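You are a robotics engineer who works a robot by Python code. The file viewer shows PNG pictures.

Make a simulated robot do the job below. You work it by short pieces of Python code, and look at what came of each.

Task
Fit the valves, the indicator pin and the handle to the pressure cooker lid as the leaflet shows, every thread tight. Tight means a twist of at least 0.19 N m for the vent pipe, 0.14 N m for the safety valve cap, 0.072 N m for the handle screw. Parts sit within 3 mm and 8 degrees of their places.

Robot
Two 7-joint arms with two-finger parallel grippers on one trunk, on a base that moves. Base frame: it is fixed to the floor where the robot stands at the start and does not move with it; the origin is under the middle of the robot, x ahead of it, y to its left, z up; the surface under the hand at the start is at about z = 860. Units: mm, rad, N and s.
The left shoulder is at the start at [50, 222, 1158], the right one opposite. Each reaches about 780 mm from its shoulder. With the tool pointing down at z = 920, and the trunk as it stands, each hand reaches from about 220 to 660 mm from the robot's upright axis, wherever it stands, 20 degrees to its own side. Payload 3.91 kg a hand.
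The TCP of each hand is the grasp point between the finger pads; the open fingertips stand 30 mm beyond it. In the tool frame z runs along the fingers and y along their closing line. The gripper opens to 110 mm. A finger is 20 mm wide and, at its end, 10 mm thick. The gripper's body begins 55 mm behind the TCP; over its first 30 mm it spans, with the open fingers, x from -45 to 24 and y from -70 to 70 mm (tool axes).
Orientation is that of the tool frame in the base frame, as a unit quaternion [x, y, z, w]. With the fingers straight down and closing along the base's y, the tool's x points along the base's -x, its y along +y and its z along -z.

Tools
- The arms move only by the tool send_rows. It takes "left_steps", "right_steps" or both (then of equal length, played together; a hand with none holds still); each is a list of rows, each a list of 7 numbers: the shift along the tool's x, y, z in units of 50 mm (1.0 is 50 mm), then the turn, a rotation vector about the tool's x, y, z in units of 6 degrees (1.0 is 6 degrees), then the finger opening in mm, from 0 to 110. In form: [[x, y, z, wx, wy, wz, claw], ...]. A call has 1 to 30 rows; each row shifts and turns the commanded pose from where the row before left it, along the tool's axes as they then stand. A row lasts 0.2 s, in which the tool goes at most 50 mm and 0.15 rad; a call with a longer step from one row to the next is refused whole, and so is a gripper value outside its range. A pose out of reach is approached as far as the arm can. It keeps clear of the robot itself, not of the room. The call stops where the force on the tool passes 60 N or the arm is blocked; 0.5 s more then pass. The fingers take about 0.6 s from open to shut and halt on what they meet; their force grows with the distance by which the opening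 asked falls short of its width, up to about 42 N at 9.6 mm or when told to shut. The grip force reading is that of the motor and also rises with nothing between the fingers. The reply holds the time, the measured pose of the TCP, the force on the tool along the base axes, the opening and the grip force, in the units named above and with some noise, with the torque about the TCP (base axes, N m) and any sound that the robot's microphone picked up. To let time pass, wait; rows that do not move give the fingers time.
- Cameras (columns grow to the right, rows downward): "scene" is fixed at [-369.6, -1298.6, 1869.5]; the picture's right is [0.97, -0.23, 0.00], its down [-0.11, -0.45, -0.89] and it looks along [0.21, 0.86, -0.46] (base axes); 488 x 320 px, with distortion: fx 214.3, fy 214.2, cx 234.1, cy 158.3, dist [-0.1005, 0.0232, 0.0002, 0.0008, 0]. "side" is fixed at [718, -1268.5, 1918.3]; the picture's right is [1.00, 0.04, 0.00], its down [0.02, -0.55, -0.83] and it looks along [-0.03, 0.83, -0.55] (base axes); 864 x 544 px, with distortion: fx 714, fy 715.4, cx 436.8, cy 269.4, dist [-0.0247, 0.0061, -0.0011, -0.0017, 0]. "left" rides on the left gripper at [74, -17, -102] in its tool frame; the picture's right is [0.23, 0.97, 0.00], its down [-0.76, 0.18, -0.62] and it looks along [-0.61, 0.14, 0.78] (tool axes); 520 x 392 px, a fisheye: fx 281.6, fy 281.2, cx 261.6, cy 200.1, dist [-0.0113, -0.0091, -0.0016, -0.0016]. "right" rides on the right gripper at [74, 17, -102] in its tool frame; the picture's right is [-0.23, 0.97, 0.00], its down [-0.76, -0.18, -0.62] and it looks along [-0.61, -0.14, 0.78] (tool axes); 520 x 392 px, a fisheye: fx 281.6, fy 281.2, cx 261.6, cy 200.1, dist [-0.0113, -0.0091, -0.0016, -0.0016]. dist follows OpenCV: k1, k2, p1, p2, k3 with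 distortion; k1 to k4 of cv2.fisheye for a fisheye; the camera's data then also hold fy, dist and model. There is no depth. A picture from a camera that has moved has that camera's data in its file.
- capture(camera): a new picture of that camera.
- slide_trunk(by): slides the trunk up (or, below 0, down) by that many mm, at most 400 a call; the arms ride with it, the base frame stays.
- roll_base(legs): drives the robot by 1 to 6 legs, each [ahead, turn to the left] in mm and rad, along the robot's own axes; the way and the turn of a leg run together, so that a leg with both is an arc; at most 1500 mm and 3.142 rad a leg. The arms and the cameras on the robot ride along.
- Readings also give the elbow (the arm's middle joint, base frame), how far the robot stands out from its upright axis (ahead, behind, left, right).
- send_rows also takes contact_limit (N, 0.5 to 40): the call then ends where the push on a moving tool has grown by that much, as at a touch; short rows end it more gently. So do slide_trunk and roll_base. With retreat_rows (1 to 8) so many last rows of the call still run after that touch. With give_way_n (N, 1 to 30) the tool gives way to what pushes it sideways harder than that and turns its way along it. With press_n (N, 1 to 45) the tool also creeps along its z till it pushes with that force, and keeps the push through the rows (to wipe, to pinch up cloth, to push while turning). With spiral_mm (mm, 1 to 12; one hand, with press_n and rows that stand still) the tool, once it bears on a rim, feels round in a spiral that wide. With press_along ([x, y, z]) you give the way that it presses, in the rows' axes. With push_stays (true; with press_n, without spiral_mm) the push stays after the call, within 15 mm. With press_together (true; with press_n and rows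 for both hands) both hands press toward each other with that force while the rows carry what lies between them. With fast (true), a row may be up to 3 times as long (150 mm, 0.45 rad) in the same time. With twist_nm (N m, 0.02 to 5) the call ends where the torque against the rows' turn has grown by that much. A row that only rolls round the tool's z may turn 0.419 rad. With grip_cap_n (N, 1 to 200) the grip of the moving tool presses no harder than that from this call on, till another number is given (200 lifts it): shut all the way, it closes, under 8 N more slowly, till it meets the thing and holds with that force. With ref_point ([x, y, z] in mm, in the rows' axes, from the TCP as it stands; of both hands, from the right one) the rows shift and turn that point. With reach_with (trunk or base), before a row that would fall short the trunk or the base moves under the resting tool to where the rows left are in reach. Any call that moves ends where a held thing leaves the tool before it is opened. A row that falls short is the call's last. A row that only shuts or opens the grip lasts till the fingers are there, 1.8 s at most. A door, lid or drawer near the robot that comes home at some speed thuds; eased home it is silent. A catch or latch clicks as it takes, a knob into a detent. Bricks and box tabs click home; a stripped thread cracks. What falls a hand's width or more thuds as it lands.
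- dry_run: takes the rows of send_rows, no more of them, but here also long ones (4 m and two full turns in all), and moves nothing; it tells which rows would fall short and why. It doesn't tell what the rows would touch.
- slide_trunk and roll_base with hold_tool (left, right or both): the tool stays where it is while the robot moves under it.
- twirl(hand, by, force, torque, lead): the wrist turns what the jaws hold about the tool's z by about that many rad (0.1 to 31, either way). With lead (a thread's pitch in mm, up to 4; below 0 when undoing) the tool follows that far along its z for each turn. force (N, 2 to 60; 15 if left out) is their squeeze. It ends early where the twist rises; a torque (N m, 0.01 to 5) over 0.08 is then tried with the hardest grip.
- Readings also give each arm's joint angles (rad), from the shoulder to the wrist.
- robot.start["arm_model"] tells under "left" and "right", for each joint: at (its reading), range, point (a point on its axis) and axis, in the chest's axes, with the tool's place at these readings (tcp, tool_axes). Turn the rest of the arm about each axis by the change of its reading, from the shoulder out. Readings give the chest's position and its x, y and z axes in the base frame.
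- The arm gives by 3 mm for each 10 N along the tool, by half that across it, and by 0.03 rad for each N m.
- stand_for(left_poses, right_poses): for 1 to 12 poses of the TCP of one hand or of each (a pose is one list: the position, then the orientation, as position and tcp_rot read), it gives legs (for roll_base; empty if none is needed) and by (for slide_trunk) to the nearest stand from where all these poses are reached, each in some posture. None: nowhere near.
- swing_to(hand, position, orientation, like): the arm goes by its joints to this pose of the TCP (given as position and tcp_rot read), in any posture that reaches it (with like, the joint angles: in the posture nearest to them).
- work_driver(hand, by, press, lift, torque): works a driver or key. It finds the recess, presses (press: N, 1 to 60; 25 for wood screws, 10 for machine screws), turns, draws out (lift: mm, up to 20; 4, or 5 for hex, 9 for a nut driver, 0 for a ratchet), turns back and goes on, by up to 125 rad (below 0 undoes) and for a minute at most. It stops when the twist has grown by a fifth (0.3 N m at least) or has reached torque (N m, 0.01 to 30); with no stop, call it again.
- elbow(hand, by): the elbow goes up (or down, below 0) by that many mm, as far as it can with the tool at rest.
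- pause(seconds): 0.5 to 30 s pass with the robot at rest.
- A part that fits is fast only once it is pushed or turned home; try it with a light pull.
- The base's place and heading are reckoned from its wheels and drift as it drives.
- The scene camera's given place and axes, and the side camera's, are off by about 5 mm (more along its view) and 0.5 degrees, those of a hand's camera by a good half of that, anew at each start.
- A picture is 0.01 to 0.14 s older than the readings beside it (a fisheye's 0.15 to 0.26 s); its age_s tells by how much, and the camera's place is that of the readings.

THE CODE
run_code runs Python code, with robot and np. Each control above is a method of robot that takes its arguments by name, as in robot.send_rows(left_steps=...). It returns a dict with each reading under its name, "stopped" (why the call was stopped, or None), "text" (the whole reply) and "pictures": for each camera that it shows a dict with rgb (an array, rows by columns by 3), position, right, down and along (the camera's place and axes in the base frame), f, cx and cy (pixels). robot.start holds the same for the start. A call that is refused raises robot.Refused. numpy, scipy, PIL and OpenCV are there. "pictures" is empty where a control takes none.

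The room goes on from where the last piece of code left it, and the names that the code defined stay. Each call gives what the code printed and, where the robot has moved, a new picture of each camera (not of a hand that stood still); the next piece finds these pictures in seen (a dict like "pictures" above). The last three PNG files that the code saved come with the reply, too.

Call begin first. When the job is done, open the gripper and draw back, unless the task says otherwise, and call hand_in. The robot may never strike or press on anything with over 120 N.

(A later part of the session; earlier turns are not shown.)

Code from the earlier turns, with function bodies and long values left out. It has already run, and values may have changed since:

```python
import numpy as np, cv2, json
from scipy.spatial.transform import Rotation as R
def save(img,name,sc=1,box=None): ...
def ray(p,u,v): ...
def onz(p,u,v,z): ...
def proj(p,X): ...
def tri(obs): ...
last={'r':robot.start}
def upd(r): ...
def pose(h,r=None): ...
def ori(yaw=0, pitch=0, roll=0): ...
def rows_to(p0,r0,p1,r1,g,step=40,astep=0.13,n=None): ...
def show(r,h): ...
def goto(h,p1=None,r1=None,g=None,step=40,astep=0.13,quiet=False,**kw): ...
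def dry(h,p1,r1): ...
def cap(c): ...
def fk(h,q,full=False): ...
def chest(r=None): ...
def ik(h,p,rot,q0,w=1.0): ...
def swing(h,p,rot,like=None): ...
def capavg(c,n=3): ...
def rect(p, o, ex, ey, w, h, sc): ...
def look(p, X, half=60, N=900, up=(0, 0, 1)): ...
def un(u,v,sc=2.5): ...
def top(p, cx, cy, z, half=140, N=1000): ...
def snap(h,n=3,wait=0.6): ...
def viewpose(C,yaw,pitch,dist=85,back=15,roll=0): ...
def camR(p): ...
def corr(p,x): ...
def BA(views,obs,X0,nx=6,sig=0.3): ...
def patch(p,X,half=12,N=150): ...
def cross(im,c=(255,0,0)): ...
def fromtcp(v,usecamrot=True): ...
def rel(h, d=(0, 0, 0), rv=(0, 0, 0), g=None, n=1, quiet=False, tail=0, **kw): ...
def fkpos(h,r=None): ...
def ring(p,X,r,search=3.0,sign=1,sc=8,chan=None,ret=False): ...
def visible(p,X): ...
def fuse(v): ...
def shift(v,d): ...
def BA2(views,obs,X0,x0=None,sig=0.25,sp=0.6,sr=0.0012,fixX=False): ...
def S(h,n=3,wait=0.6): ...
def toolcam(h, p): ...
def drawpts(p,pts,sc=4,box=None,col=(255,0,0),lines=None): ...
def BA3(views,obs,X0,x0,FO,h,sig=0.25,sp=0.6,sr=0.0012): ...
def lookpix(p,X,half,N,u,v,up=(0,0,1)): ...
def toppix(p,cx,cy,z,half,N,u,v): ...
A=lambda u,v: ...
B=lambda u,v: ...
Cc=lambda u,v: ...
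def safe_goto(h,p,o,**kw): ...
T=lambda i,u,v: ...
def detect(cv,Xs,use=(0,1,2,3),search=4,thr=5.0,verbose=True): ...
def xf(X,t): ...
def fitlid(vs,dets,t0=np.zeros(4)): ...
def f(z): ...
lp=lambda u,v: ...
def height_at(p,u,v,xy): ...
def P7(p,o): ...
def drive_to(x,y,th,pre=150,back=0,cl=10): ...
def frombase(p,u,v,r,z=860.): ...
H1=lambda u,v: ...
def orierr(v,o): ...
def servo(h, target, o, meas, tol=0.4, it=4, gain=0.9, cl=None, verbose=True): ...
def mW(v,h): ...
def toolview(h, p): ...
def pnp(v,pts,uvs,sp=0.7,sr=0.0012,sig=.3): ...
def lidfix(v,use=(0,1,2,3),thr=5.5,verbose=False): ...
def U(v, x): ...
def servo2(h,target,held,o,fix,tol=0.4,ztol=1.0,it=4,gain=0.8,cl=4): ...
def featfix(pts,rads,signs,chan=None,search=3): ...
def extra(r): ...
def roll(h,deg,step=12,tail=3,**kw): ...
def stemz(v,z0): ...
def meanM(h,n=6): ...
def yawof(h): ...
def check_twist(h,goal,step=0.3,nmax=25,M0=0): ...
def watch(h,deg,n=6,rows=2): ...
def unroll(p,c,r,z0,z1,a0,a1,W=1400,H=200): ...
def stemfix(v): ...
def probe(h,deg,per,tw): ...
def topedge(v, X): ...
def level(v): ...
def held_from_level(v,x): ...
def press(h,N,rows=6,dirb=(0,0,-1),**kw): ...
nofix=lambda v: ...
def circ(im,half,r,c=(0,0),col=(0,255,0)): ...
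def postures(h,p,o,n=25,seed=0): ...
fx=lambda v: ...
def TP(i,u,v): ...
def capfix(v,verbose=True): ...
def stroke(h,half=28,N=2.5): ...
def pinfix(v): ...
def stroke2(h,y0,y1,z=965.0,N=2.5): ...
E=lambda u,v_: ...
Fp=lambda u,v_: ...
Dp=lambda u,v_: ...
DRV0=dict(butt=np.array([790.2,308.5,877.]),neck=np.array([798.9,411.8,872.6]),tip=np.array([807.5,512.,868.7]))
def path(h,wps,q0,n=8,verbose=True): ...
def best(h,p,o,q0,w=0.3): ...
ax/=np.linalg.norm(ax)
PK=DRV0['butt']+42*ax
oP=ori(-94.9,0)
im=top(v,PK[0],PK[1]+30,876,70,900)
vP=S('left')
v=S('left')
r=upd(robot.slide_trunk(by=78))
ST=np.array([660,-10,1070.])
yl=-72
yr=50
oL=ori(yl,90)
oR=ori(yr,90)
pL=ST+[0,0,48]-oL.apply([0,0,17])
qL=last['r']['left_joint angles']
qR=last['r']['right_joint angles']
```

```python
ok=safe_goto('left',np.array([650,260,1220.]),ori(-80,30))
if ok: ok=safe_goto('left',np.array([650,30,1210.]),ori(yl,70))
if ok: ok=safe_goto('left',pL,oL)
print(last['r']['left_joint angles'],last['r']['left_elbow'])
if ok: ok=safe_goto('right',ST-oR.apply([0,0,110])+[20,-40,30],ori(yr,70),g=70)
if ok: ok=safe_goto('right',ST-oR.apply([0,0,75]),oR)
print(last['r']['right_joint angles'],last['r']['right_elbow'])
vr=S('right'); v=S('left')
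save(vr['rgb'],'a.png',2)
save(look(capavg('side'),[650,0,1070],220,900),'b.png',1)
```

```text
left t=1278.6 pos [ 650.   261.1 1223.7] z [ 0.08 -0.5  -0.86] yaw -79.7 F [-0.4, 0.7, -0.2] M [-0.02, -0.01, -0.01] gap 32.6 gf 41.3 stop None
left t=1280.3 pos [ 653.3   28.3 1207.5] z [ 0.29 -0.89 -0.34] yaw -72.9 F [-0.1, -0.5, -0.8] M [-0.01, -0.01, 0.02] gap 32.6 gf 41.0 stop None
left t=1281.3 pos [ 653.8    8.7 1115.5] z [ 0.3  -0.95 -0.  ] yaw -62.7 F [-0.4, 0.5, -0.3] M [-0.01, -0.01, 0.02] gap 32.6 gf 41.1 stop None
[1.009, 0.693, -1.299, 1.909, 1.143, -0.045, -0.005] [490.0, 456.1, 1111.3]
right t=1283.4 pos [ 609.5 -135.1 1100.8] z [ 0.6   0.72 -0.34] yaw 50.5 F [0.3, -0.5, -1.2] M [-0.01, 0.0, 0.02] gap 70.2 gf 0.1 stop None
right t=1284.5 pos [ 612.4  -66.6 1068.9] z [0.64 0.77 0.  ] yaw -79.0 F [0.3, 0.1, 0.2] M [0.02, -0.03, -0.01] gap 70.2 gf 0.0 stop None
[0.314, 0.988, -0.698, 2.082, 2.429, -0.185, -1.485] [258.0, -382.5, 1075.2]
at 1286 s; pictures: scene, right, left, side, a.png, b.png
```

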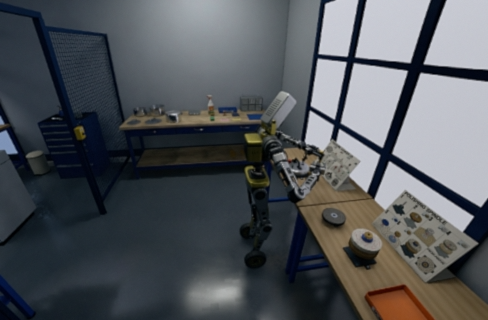

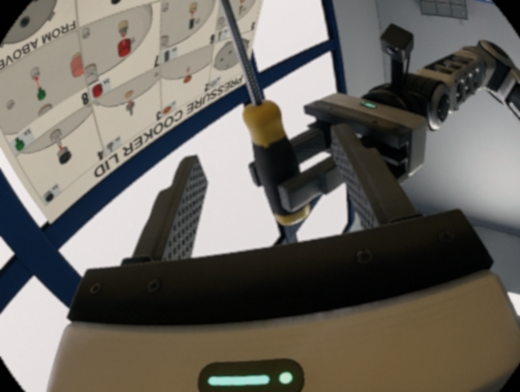

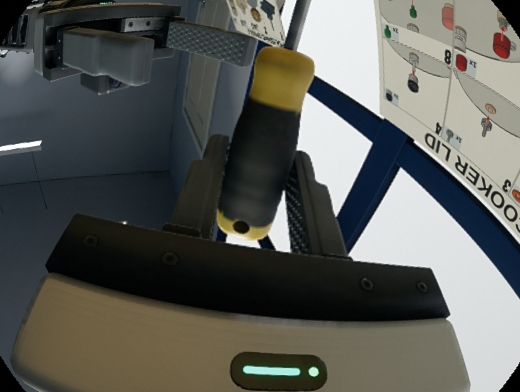

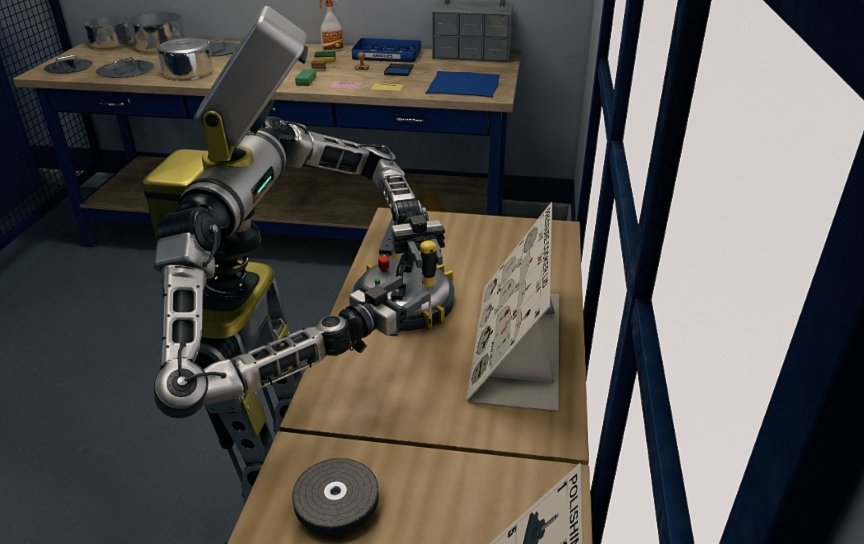

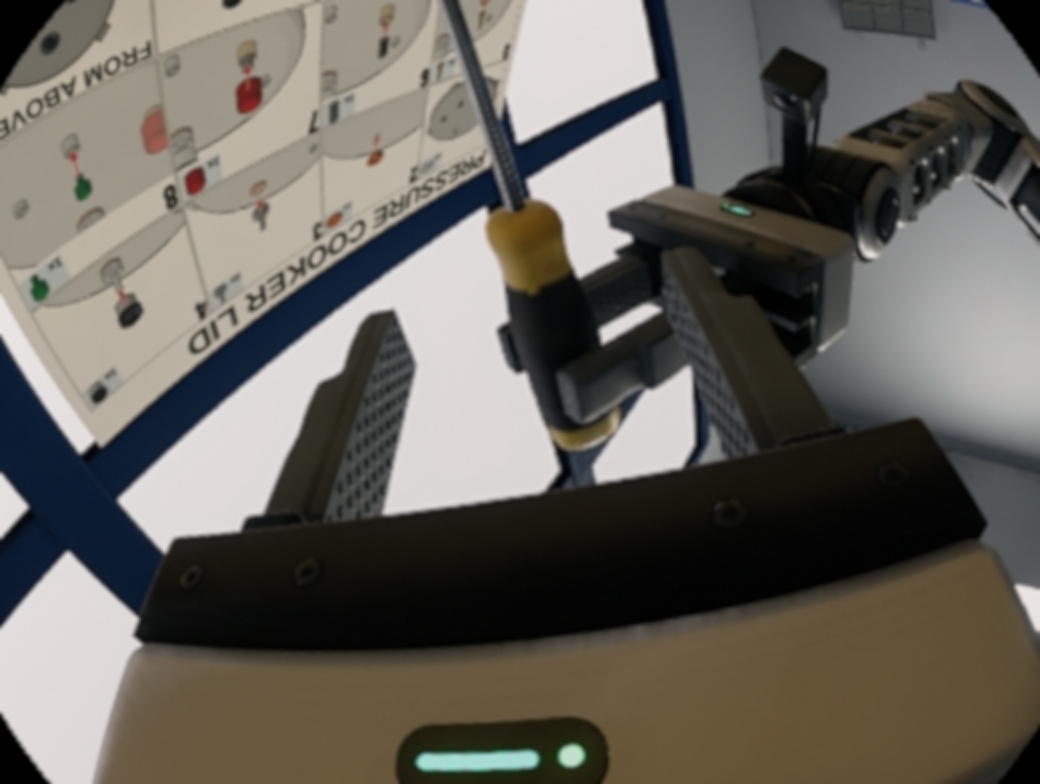

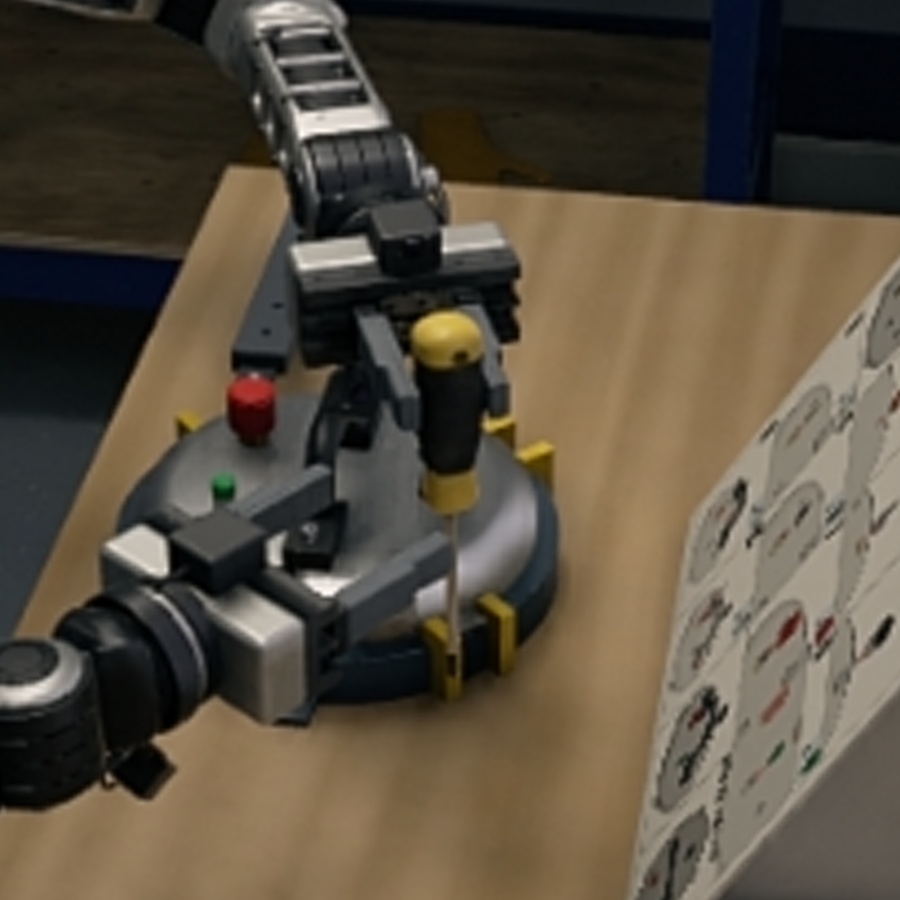

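```python
Cn=np.array([660,-10,1050.])
a=look(vr,Cn,60,900); b=look(v,Cn,60,900)
save(cross(a),'a.png',1); save(cross(b),'b.png',1)
print(v['T'],vr['T'],v['position'],vr['position'])
```

```text
[ 653.04    8.98 1116.32] [ 611.92  -66.57 1067.6 ] [ 605.52  103.25 1041.64] [ 537.49 -135.57  995.34]
at 1286 s; pictures: a.png, b.png
```

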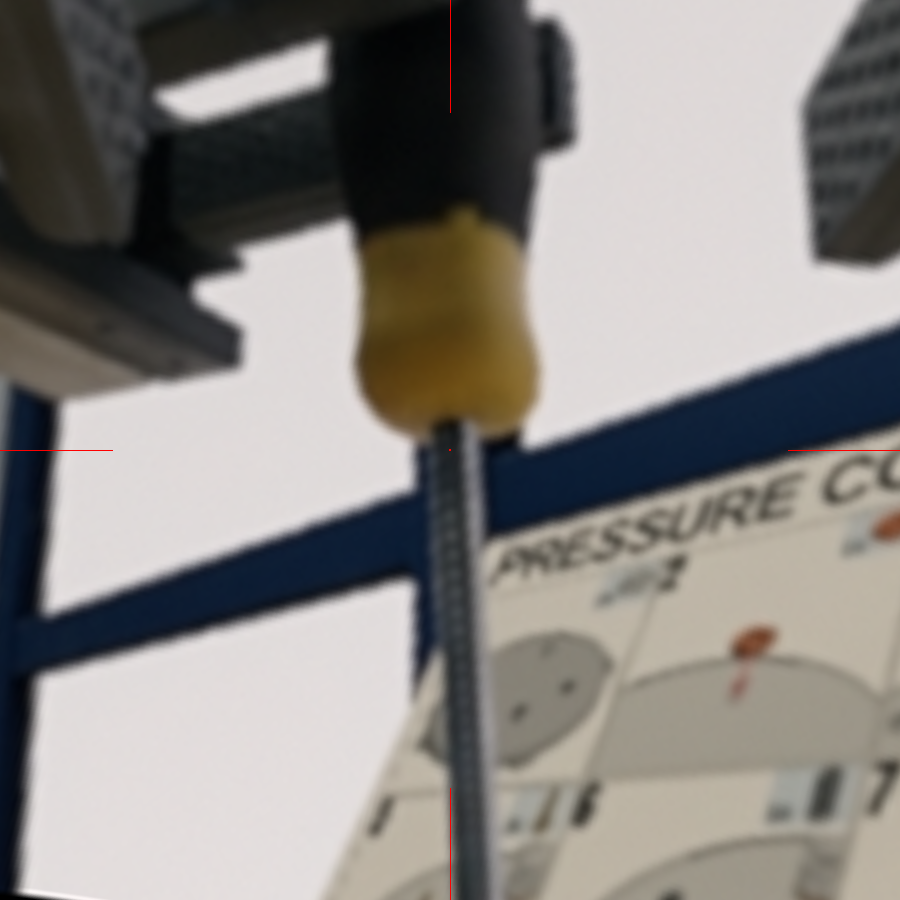

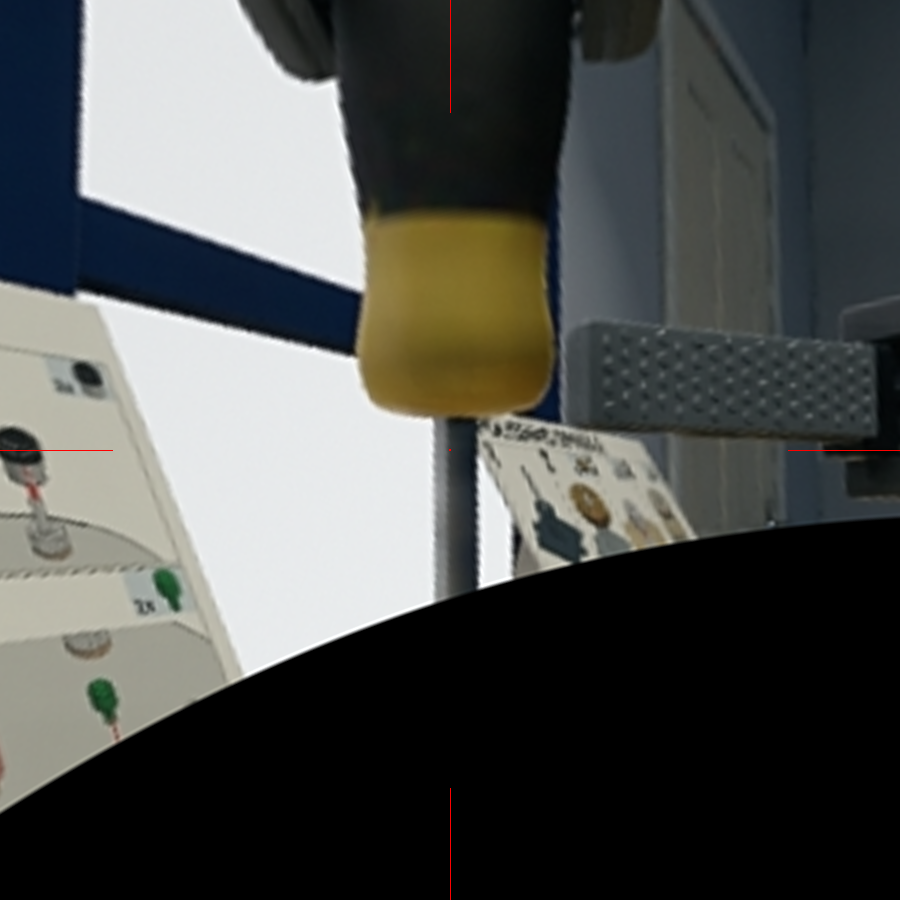

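```python
def plane(o1,o2_):
    c,d1=ray(*o1); _,d2=ray(*o2_); n=np.cross(d1,d2); n/=np.linalg.norm(n); return n,n@c
def axis2(pa_,pb_,z):
    d=np.cross(pa_[0],pb_[0]); d/=np.linalg.norm(d); d*=-np.sign(d[2])
    X=np.linalg.solve(np.array([pa_[0],pb_[0],[0,0,1]]),[pa_[1],pb_[1],z]); return X,d
A=lambda u,w_:lookpix(vr,Cn,60,900,u,w_); B=lambda u,w_:lookpix(v,Cn,60,900,u,w_)
X,d=axis2(plane(A(453,430),A(475,880)),plane(B(455,100),B(456.5,590)),1070)
nk=tri([A(452,420),B(456,414)])
print(X,d,nk)
# in the left tool frame
Xl=v['Rt'].inv().apply(X-v['T']); dl=v['Rt'].inv().apply(d); print(Xl,dl,v['Rt'].inv().apply(nk[0]-v['T']))
rv=np.degrees(np.cross(d,[0,0,-1])); print(rv)
rel('left',[0,0,0],rv,n=2,tail=2)
v=S('left'); X=v['T']+v['Rt'].apply(Xl); d=v['Rt'].apply(dl); nkb=v['T']+v['Rt'].apply(Xl+dl*((nk[0]-axis2(plane(A(453,430),A(475,880)),(np.array([1.,0,0]),nk[0][0]),1070)[0])@[0,0,-1]))
print(X,d,nkb)
```

```text
[ 659.23  -10.31 1070.  ] [ 0.02 -0.05 -1.  ] (array([ 659.59,  -10.75, 1054.36]), [0.48, 0.48])
[46.23  0.01 20.46] [1.   0.01 0.05] [61.87  0.24 21.07]
[2.62 1.07 0.  ]
left t=1286.5 pos [ 651.4    7.5 1115.7] z [ 0.31 -0.95 -0.05] yaw -65.5 F [-0.6, 0.0, -0.1] M [0.02, 0.01, -0.01] gap 32.5 gf 40.8 stop None
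[ 656.48   -9.06 1069.4 ] [ 0.   -0.01 -1.  ] [ 656.51   -9.14 1053.76]
at 1287 s; pictures: scene, left, side
```

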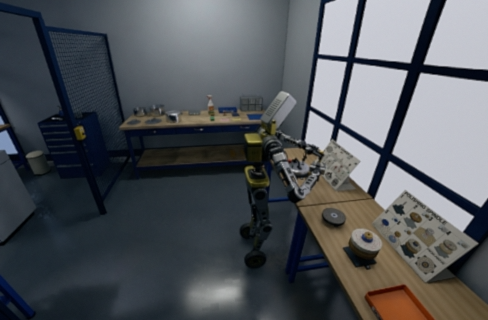

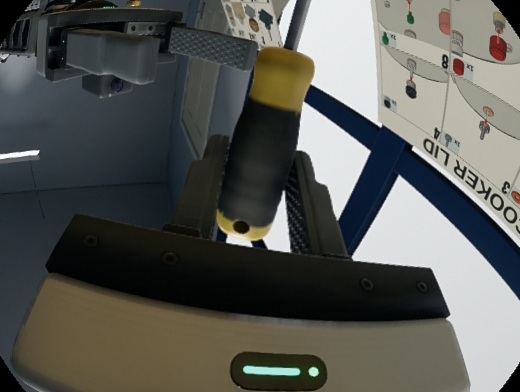

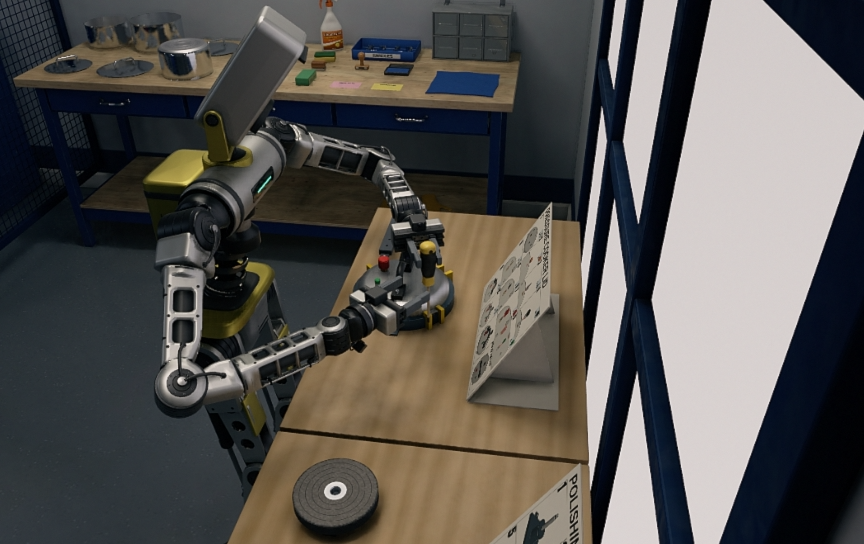

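```python
tR=np.array([X[0],X[1],1071.])-oR.apply([0,0,8])
vr=S('right'); rel('right',tR-vr['T']-oR.apply([0,0,30]),g=52,n=6,contact_limit=4)
vr=S('right'); print(tR-vr['T']); rel('right',tR-vr['T'],n=6,contact_limit=3)
vr=S('right'); v=S('left'); print(tR-vr['T'],orierr(vr,oR))
Cn=np.array([X[0],X[1],1062.])
a=look(vr,Cn,45,700); b=look(v,Cn,45,700)
save(np.hstack([cross(a),cross(b)]),'a.png',1)
```

```text
right t=1289.7 pos [ 632.   -39.1 1072.9] z [ 0.64  0.77 -0.  ] yaw -38.3 F [-0.1, 0.6, 0.0] M [0.0, 0.02, -0.04] gap 53.0 gf 0.0 stop None
[19.64 23.7  -0.53]
right t=1292.0 pos [ 650.7  -15.1 1073.2] z [0.64 0.77 0.  ] yaw -43.0 F [-0.7, 0.2, -0.2] M [0.0, -0.01, 0.02] gap 53.0 gf 0.0 stop None
[ 0.93  0.14 -1.22] [-0.2  -0.31 -0.15]
at 1293 s; pictures: scene, right, side, a.png
```

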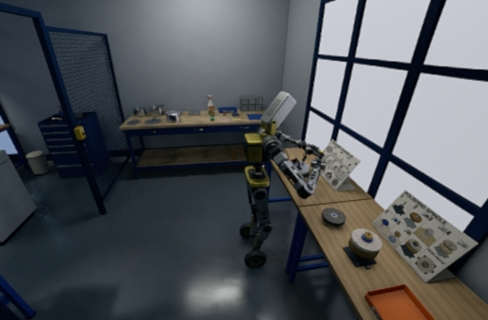

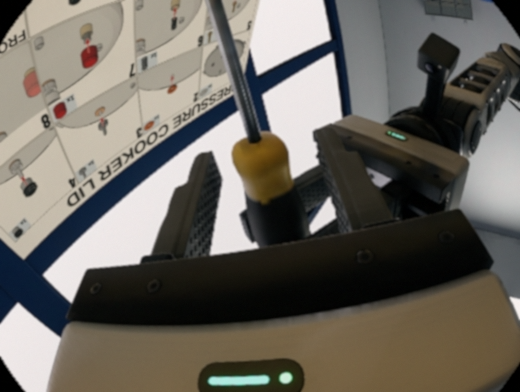

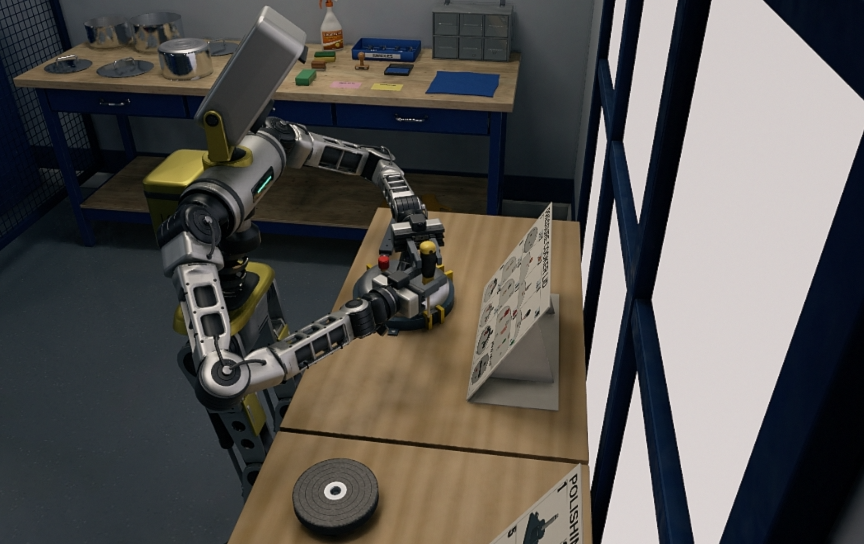

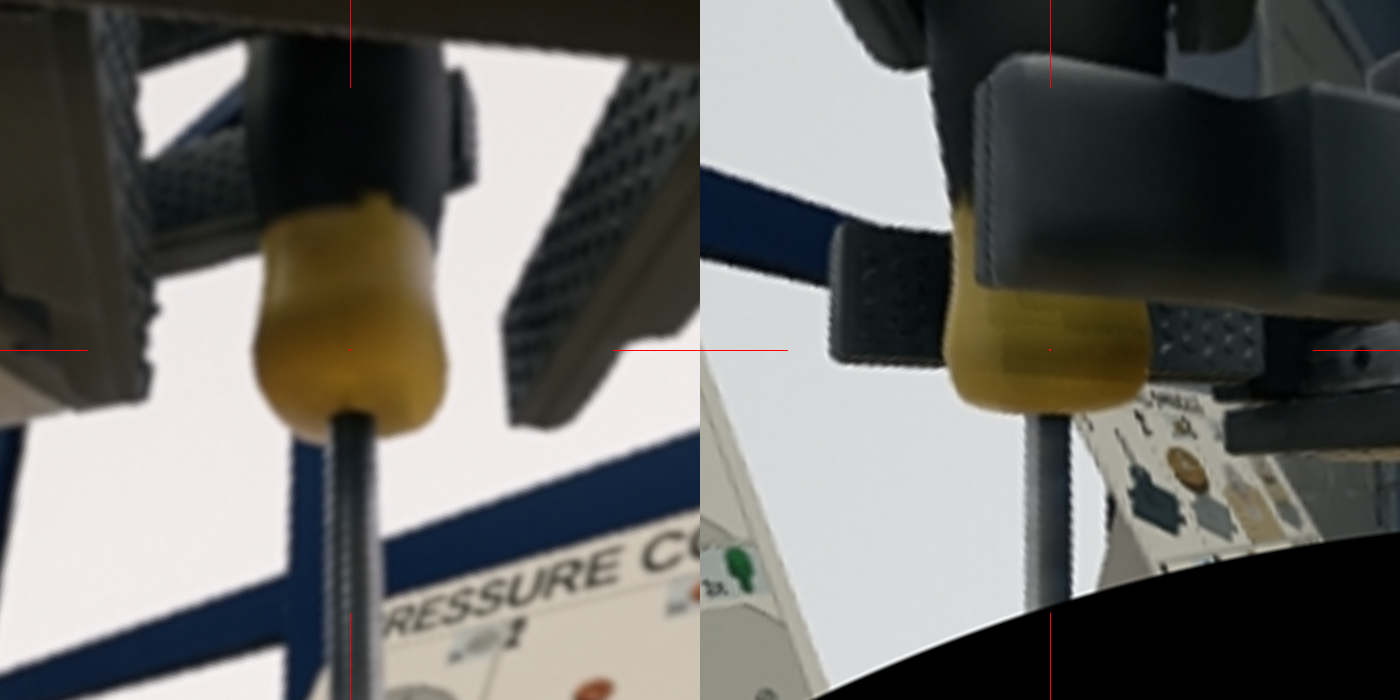

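```python
rel('right',[0.7,0,-2.7],g=33,n=2,tail=2)
r=rel('right',g=0,tail=7,grip_cap_n=12); show(r,'left'); print(r['left_mean force'],r['right_mean force'])
r=rel('right',g=0,tail=4,grip_cap_n=200); show(r,'left'); print(r['left_mean force'],r['right_mean force'])
vr=S('right'); v=S('left')
a=look(vr,Cn,45,700); b=look(v,Cn,45,700)
save(np.hstack([cross(a),cross(b)]),'a.png',1)
```

```text
right t=1294.3 pos [ 650.9  -16.1 1068.6] z [ 0.64  0.77 -0.  ] yaw -38.2 F [0.3, -0.7, 0.6] M [0.04, 0.01, 0.0] gap 32.8 gf 0.0 stop None
right t=1296.7 pos [ 651.4  -16.3 1068.5] z [ 0.64  0.77 -0.  ] yaw -34.0 F [0.9, -0.1, 0.1] M [-0.03, -0.02, -0.04] gap 25.6 gf 8.6 stop None
left t=1296.7 pos [ 651.3    7.6 1115.6] z [ 0.31 -0.95 -0.05] yaw -66.2 F [-0.2, -0.2, -1.7] M [0.08, 0.04, 0.05] gap 32.5 gf 40.8 stop None
[-0.49, 0.11, -0.5] [0.7, -0.08, -0.07]
right t=1297.8 pos [ 651.4  -16.2 1068.4] z [0.64 0.77 0.  ] yaw -43.0 F [0.0, -0.3, 0.7] M [-0.02, -0.02, -0.02] gap 25.5 gf 40.4 stop None
left t=1297.8 pos [ 651.4    7.6 1115.6] z [ 0.31 -0.95 -0.05] yaw -66.2 F [0.0, 0.1, -1.0] M [0.03, 0.05, 0.02] gap 32.5 gf 40.8 stop None
[-0.15, 0.32, -1.05] [0.37, -0.4, 0.15]
at 1299 s; pictures: scene, right, side, a.png
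```

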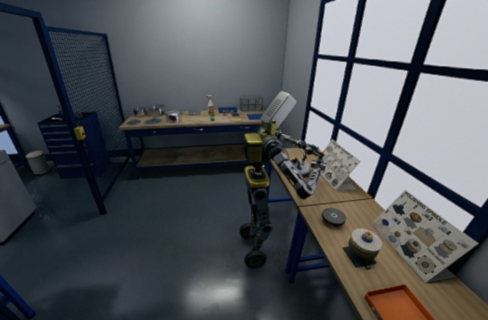

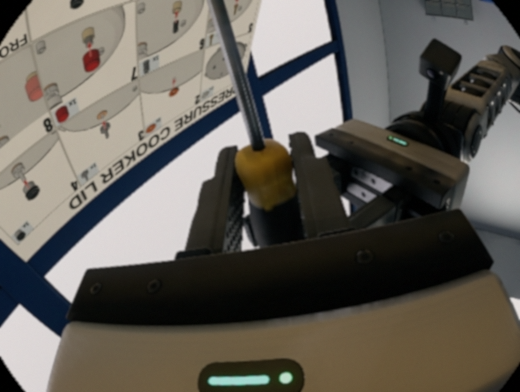

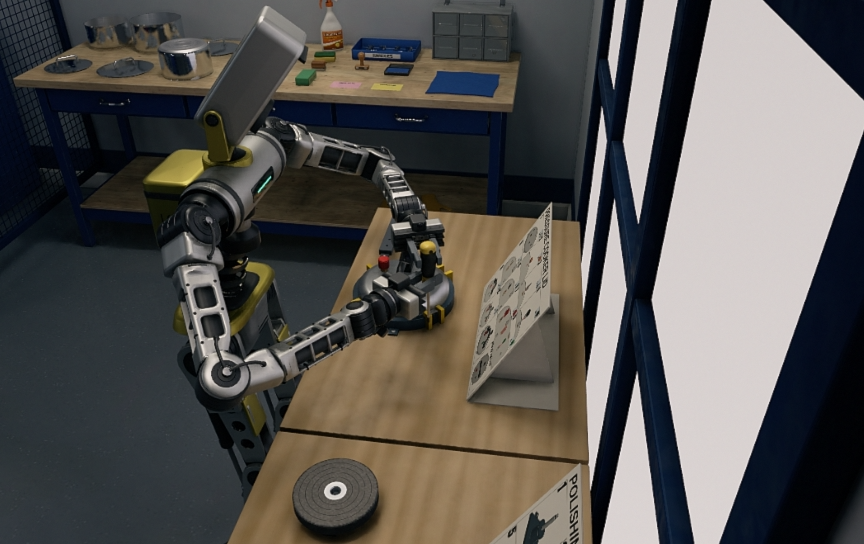

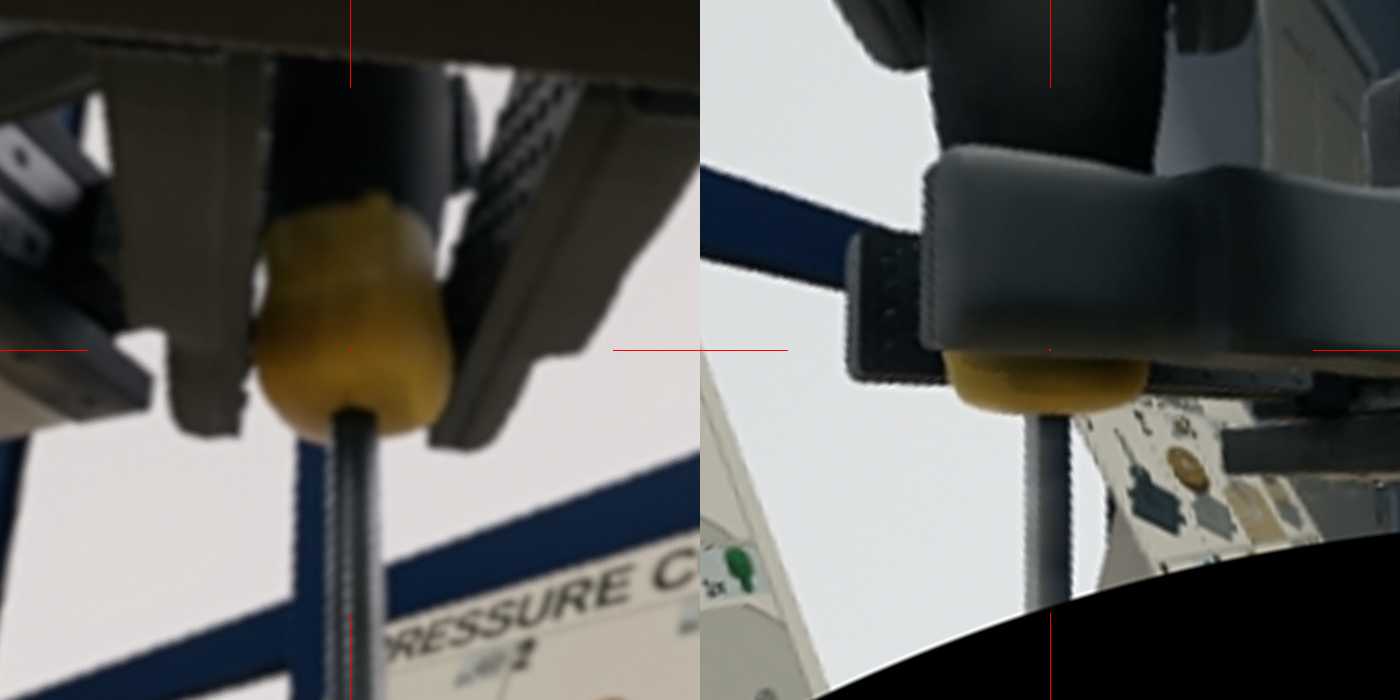

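```python
HAND1=(pose('left'),pose('right'))
r=rel('left',g=37,tail=6); show(r,'right'); print(r['left_mean force'],r['right_mean force'],extra(r))
vr=S('right'); v=S('left')
a=look(vr,Cn,45,700); b=look(v,Cn,45,700)
save(np.hstack([cross(a),cross(b)]),'a.png',1)
```

```text
left t=1300.8 pos [ 651.5    7.6 1115.5] z [ 0.31 -0.95 -0.05] yaw -66.1 F [0.3, 0.1, -0.5] M [0.0, -0.01, -0.01] gap 36.5 gf 0.0 stop None
right t=1300.8 pos [ 651.4  -16.2 1068.2] z [ 0.64  0.77 -0.  ] yaw -28.0 F [-0.1, -0.2, -0.6] M [-0.03, -0.01, 0.01] gap 25.5 gf 40.5 stop None
[-0.07, 0.04, 0.03] [-0.17, -0.05, 0.2] ["left joints allow a turn about the tool's z of: [5.934, -3.665]", 'stops so far: 1']
at 1302 s; pictures: scene, right, left, side, a.png
```

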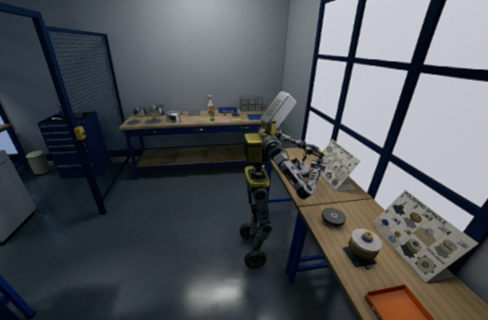

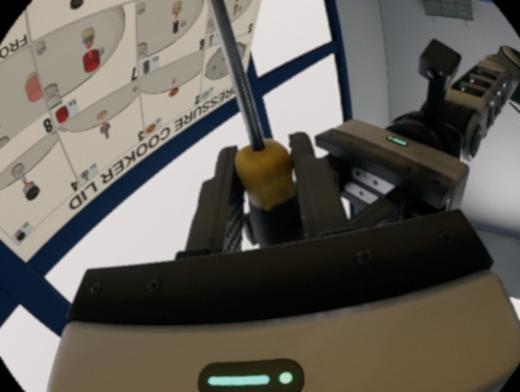

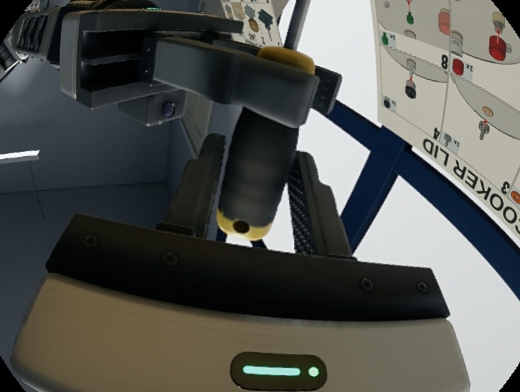

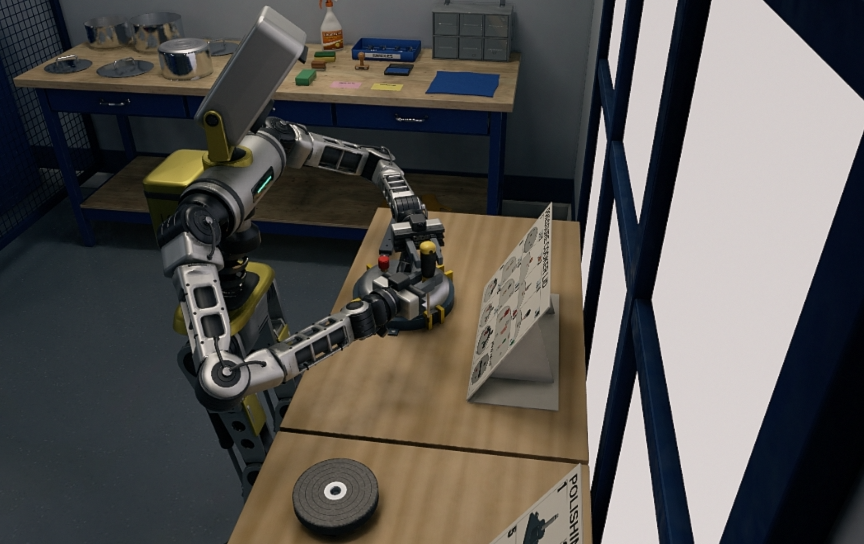

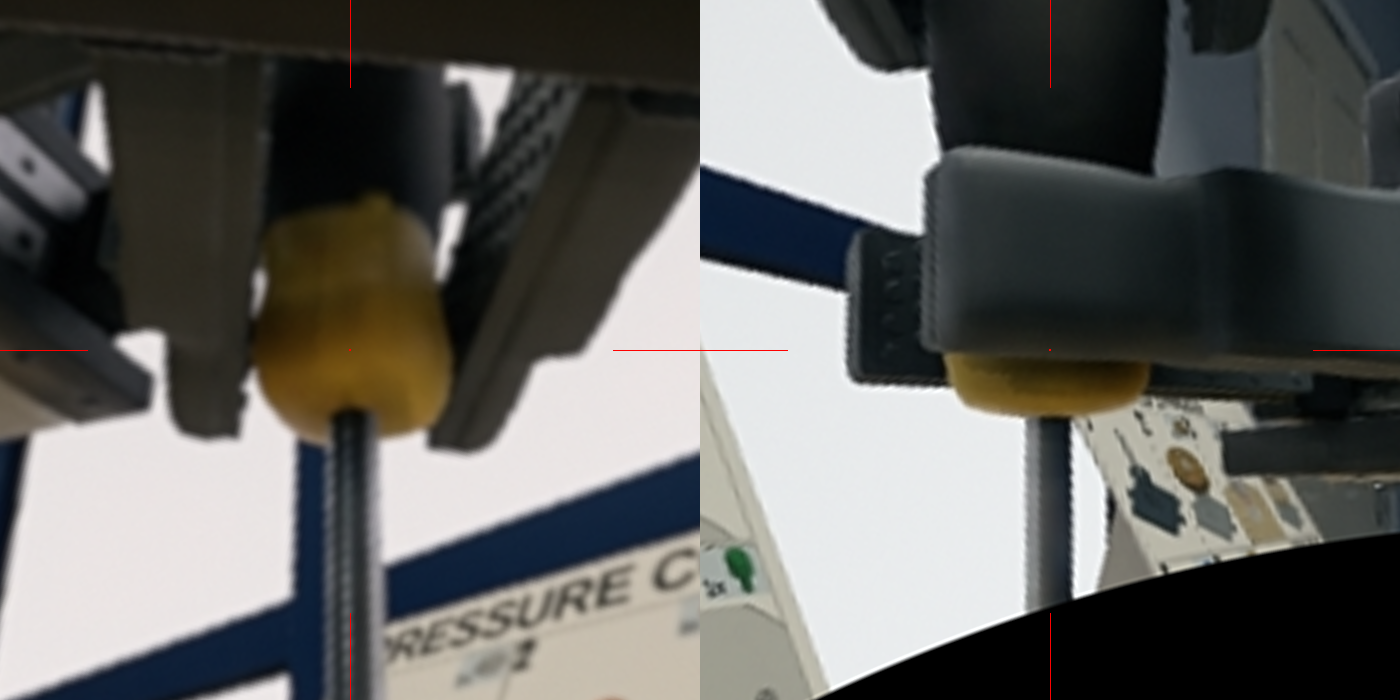

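```python
rel('left',g=75,tail=3)
rel('left',-pose('left')[1].apply([0,0,55]),n=5,contact_limit=3)
pv=np.array([X[0],X[1],1125.])-R.from_euler('z',yl,degrees=True).apply([85,0,0])
safe_goto('left',pv,ori(yl,58),g=100)
vS=S('left'); vr=S('right')
Cm=np.array([X[0],X[1],1055.])
save(cross(look(vS,Cm,130,1100)),'a.png',1)
save(cross(look(vr,[X[0],X[1],1020.],50,900)),'b.png',1)
```

```text
left t=1303.2 pos [ 651.5    7.5 1115.5] z [ 0.31 -0.95 -0.05] yaw -66.1 F [-1.0, -0.3, -0.8] M [0.0, -0.02, -0.03] gap 74.2 gf 0.1 stop None
left t=1305.9 pos [ 634.9   58.5 1121.1] z [ 0.31 -0.95 -0.05] yaw -64.0 F [-0.2, -0.7, 0.3] M [-0.01, 0.05, -0.02] gap 74.2 gf 0.0 stop None
left t=1307.1 pos [ 629.5   72.  1124.9] z [ 0.27 -0.81 -0.53] yaw -72.6 F [0.0, -0.9, 0.9] M [-0.02, -0.03, 0.02] gap 99.6 gf 0.2 stop None
at 1308 s; pictures: scene, left, side, a.png, b.png
```

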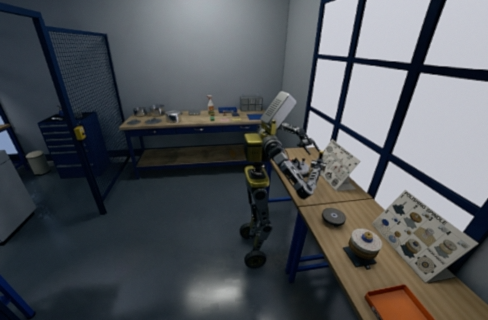

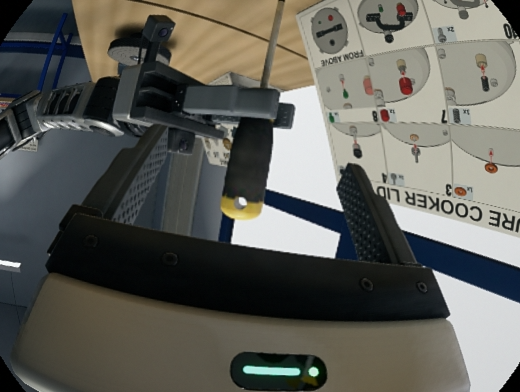

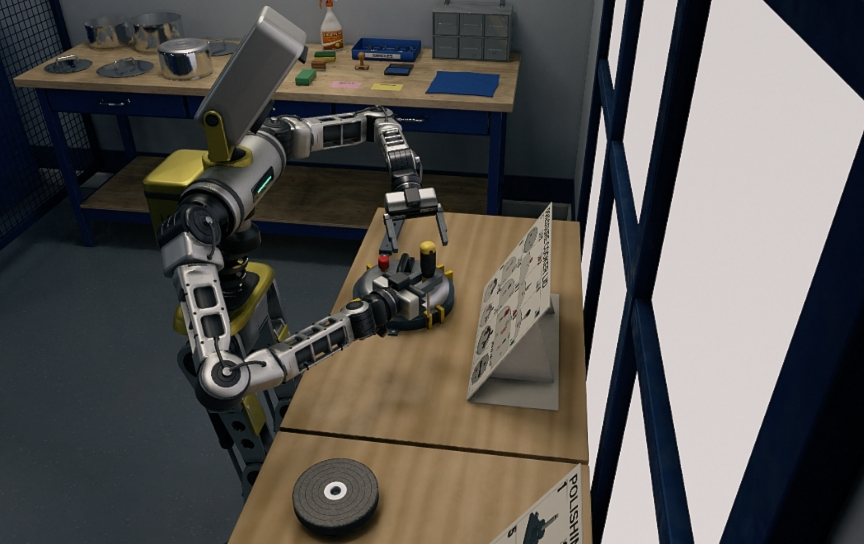

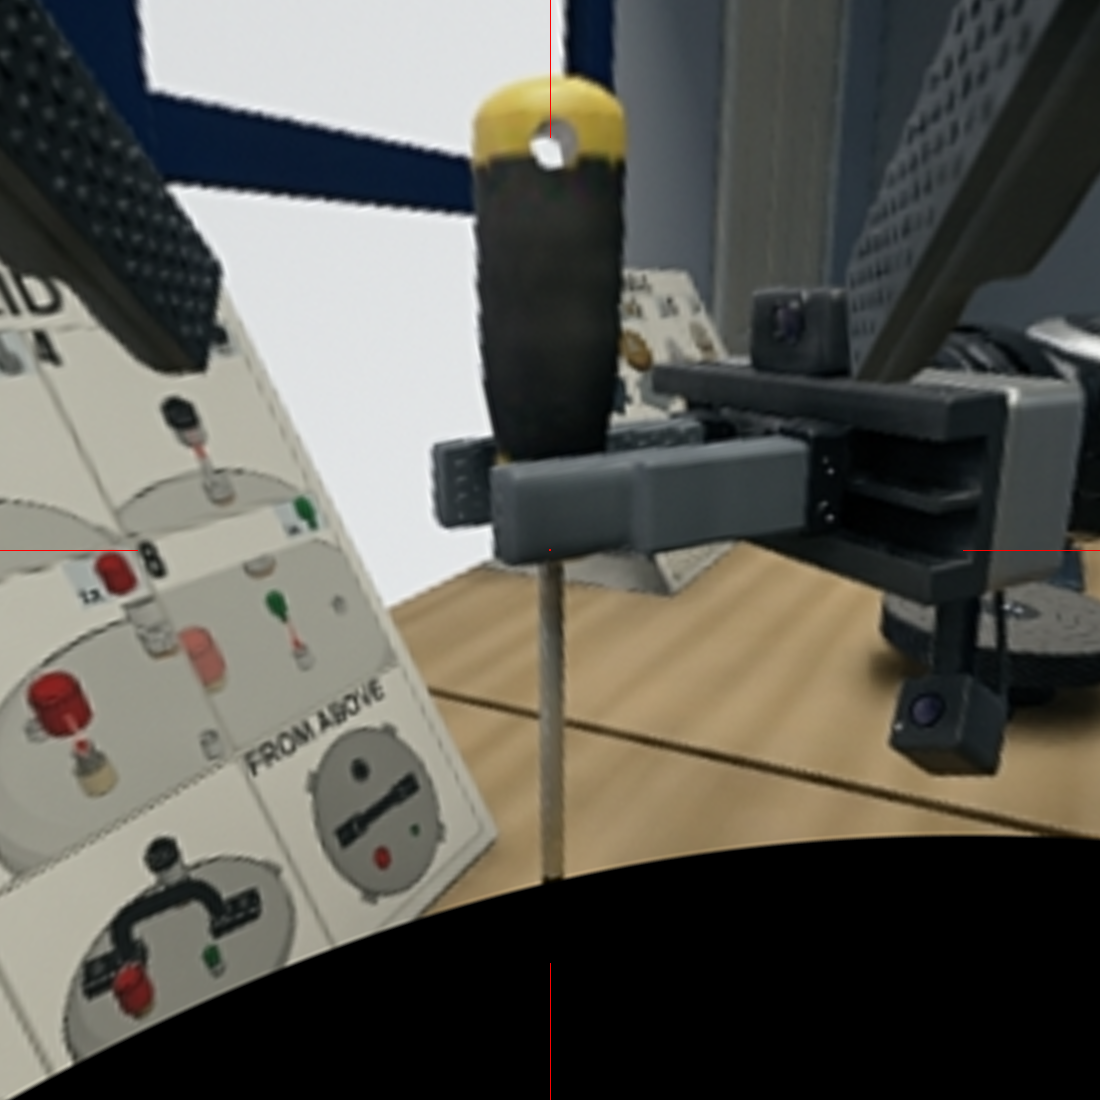

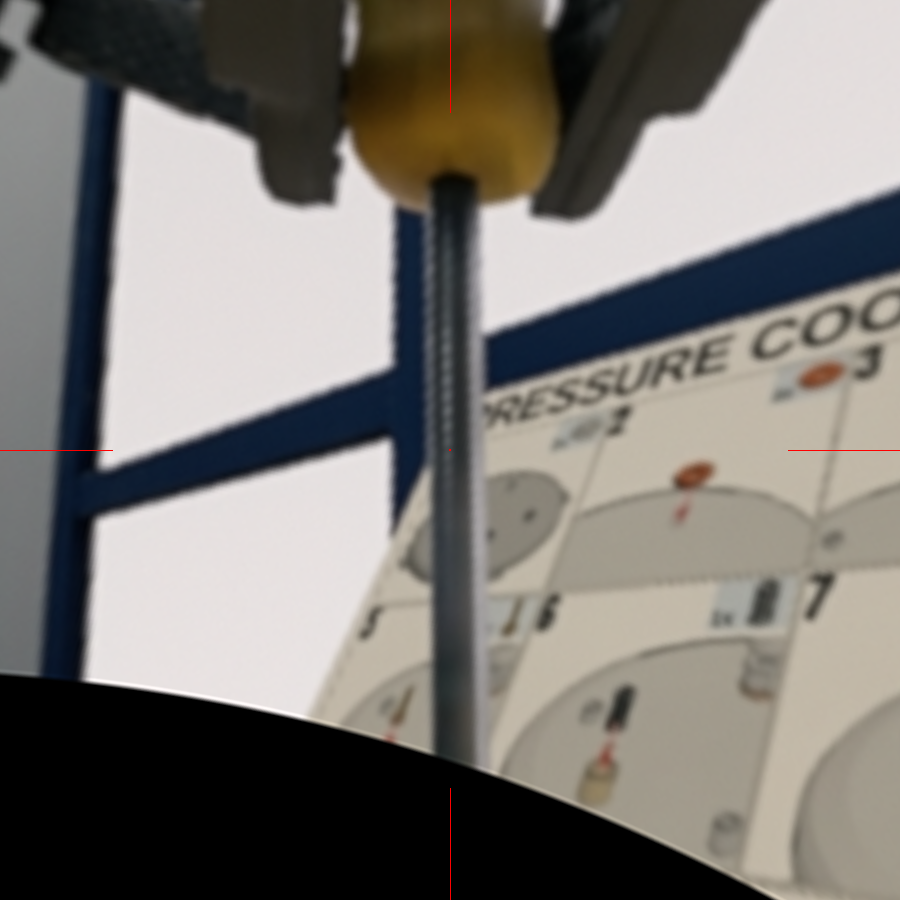

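```python
A=lambda u,w_:lookpix(vr,[X[0],X[1],1020.],50,900,u,w_); B=lambda u,w_:lookpix(vS,Cm,130,1100,u,w_)
Xd,dd=axis2(plane(A(453,190),A(461,740)),plane(B(549,140),B(552.5,870)),1115)
bt=height_at(*B(550,76),Xd); print(Xd,dd*100,'butt',bt)
def alongori(d,yaw):
    o_=ori(yaw,0); return R.from_rotvec(np.cross([0,0,-1],d))*o_
oG=alongori(dd,yl)
ztcp=bt[2]-45
pG=Xd+dd*((ztcp-Xd[2])/dd[2]); print(pG)
qL=last['r']['left_joint angles']
path('left',[pose('left'),([632,60,1215],ori(yl,35)),(pG-dd*92,oG),(pG,oG)],qL)
ok=safe_goto('left',np.array([632,60,1215.]),ori(yl,35),g=60)
print(last['r']['left_joint angles'],last['r']['left_elbow'])
```

```text
[ 656.29   -8.7  1115.  ] [  0.12  -1.61 -99.99] butt [ 656.23   -8.72 1156.72]
[ 656.29   -8.75 1111.72]
left [ 632   60 1215] minmargin 0.43 err 0.0 [ 1.77  0.61 -1.36  1.84  1.74 -1.23  0.13] [ 528.  432. 1291.]
left [ 656.   -7. 1204.] minmargin 0.27 err 0.0 [ 1.91 -0.   -1.53  1.08  1.86 -1.74 -0.04] [ 541.  254. 1335.]
left [ 656.   -9. 1112.] minmargin 0.29 err 0.0 [ 1.76  0.04 -1.62  1.21  1.77 -1.58  0.02] [ 554.  264. 1291.]
left t=1309.6 pos [ 630.4   59.  1216.9] z [ 0.18 -0.55 -0.82] yaw -71.9 F [-0.4, 0.2, 0.9] M [0.04, -0.02, -0.04] gap 59.5 gf 0.1 stop None
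[1.758, 0.604, -1.342, 1.836, 1.735, -1.243, 0.138] [528.9, 430.4, 1285.6]
at 1310 s; pictures: scene, left, side
```

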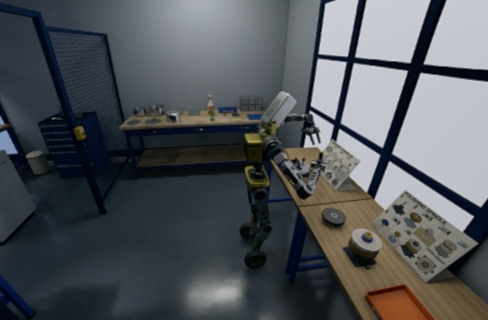

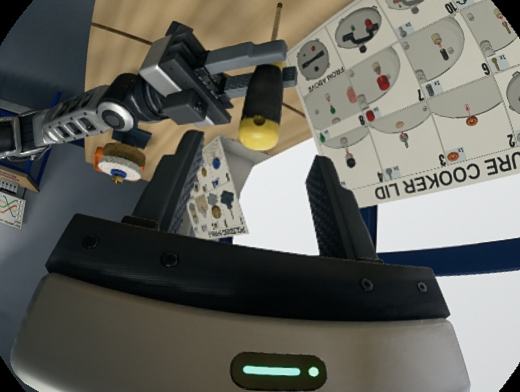

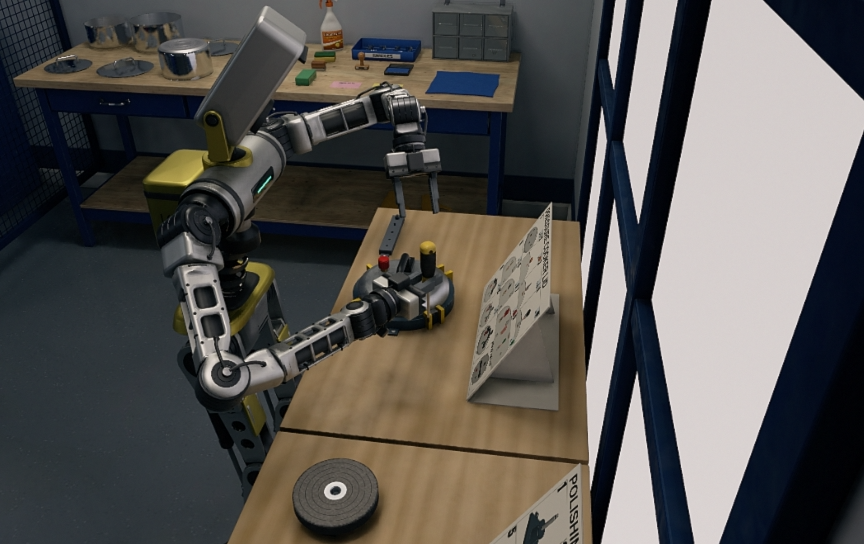

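```python
vT=S('left')
tp0=Xd+dd*((953-Xd[2])/dd[2])
a=cross(look(vT,tp0,25,600))
pG=Xd+dd*((bt[2]-43-Xd[2])/dd[2])
ok=safe_goto('left',pG-dd*90,oG,g=54)
v=S('left'); print(v['T']-(pG-dd*90),orierr(v,oG),last['r']['left_joint angles'])
b=cross(look(v,[Xd[0],Xd[1],1140],40,600))
save(np.hstack([a,b]),'a.png',1)
save(v['rgb'],'b.png',2)
```

```text
left t=1311.6 pos [ 658.4   -4.2 1202.1] z [-0.   -0.01 -1.  ] yaw -72.0 F [-0.9, -0.4, 1.1] M [-0.01, -0.04, 0.04] gap 53.4 gf 0.0 stop None
[ 2.03  3.61 -0.7 ] [-0.16 -0.19  0.02] [1.888, -0.002, -1.511, 1.07, 1.833, -1.759, -0.04]
at 1312 s; pictures: scene, left, side, a.png, b.png
```

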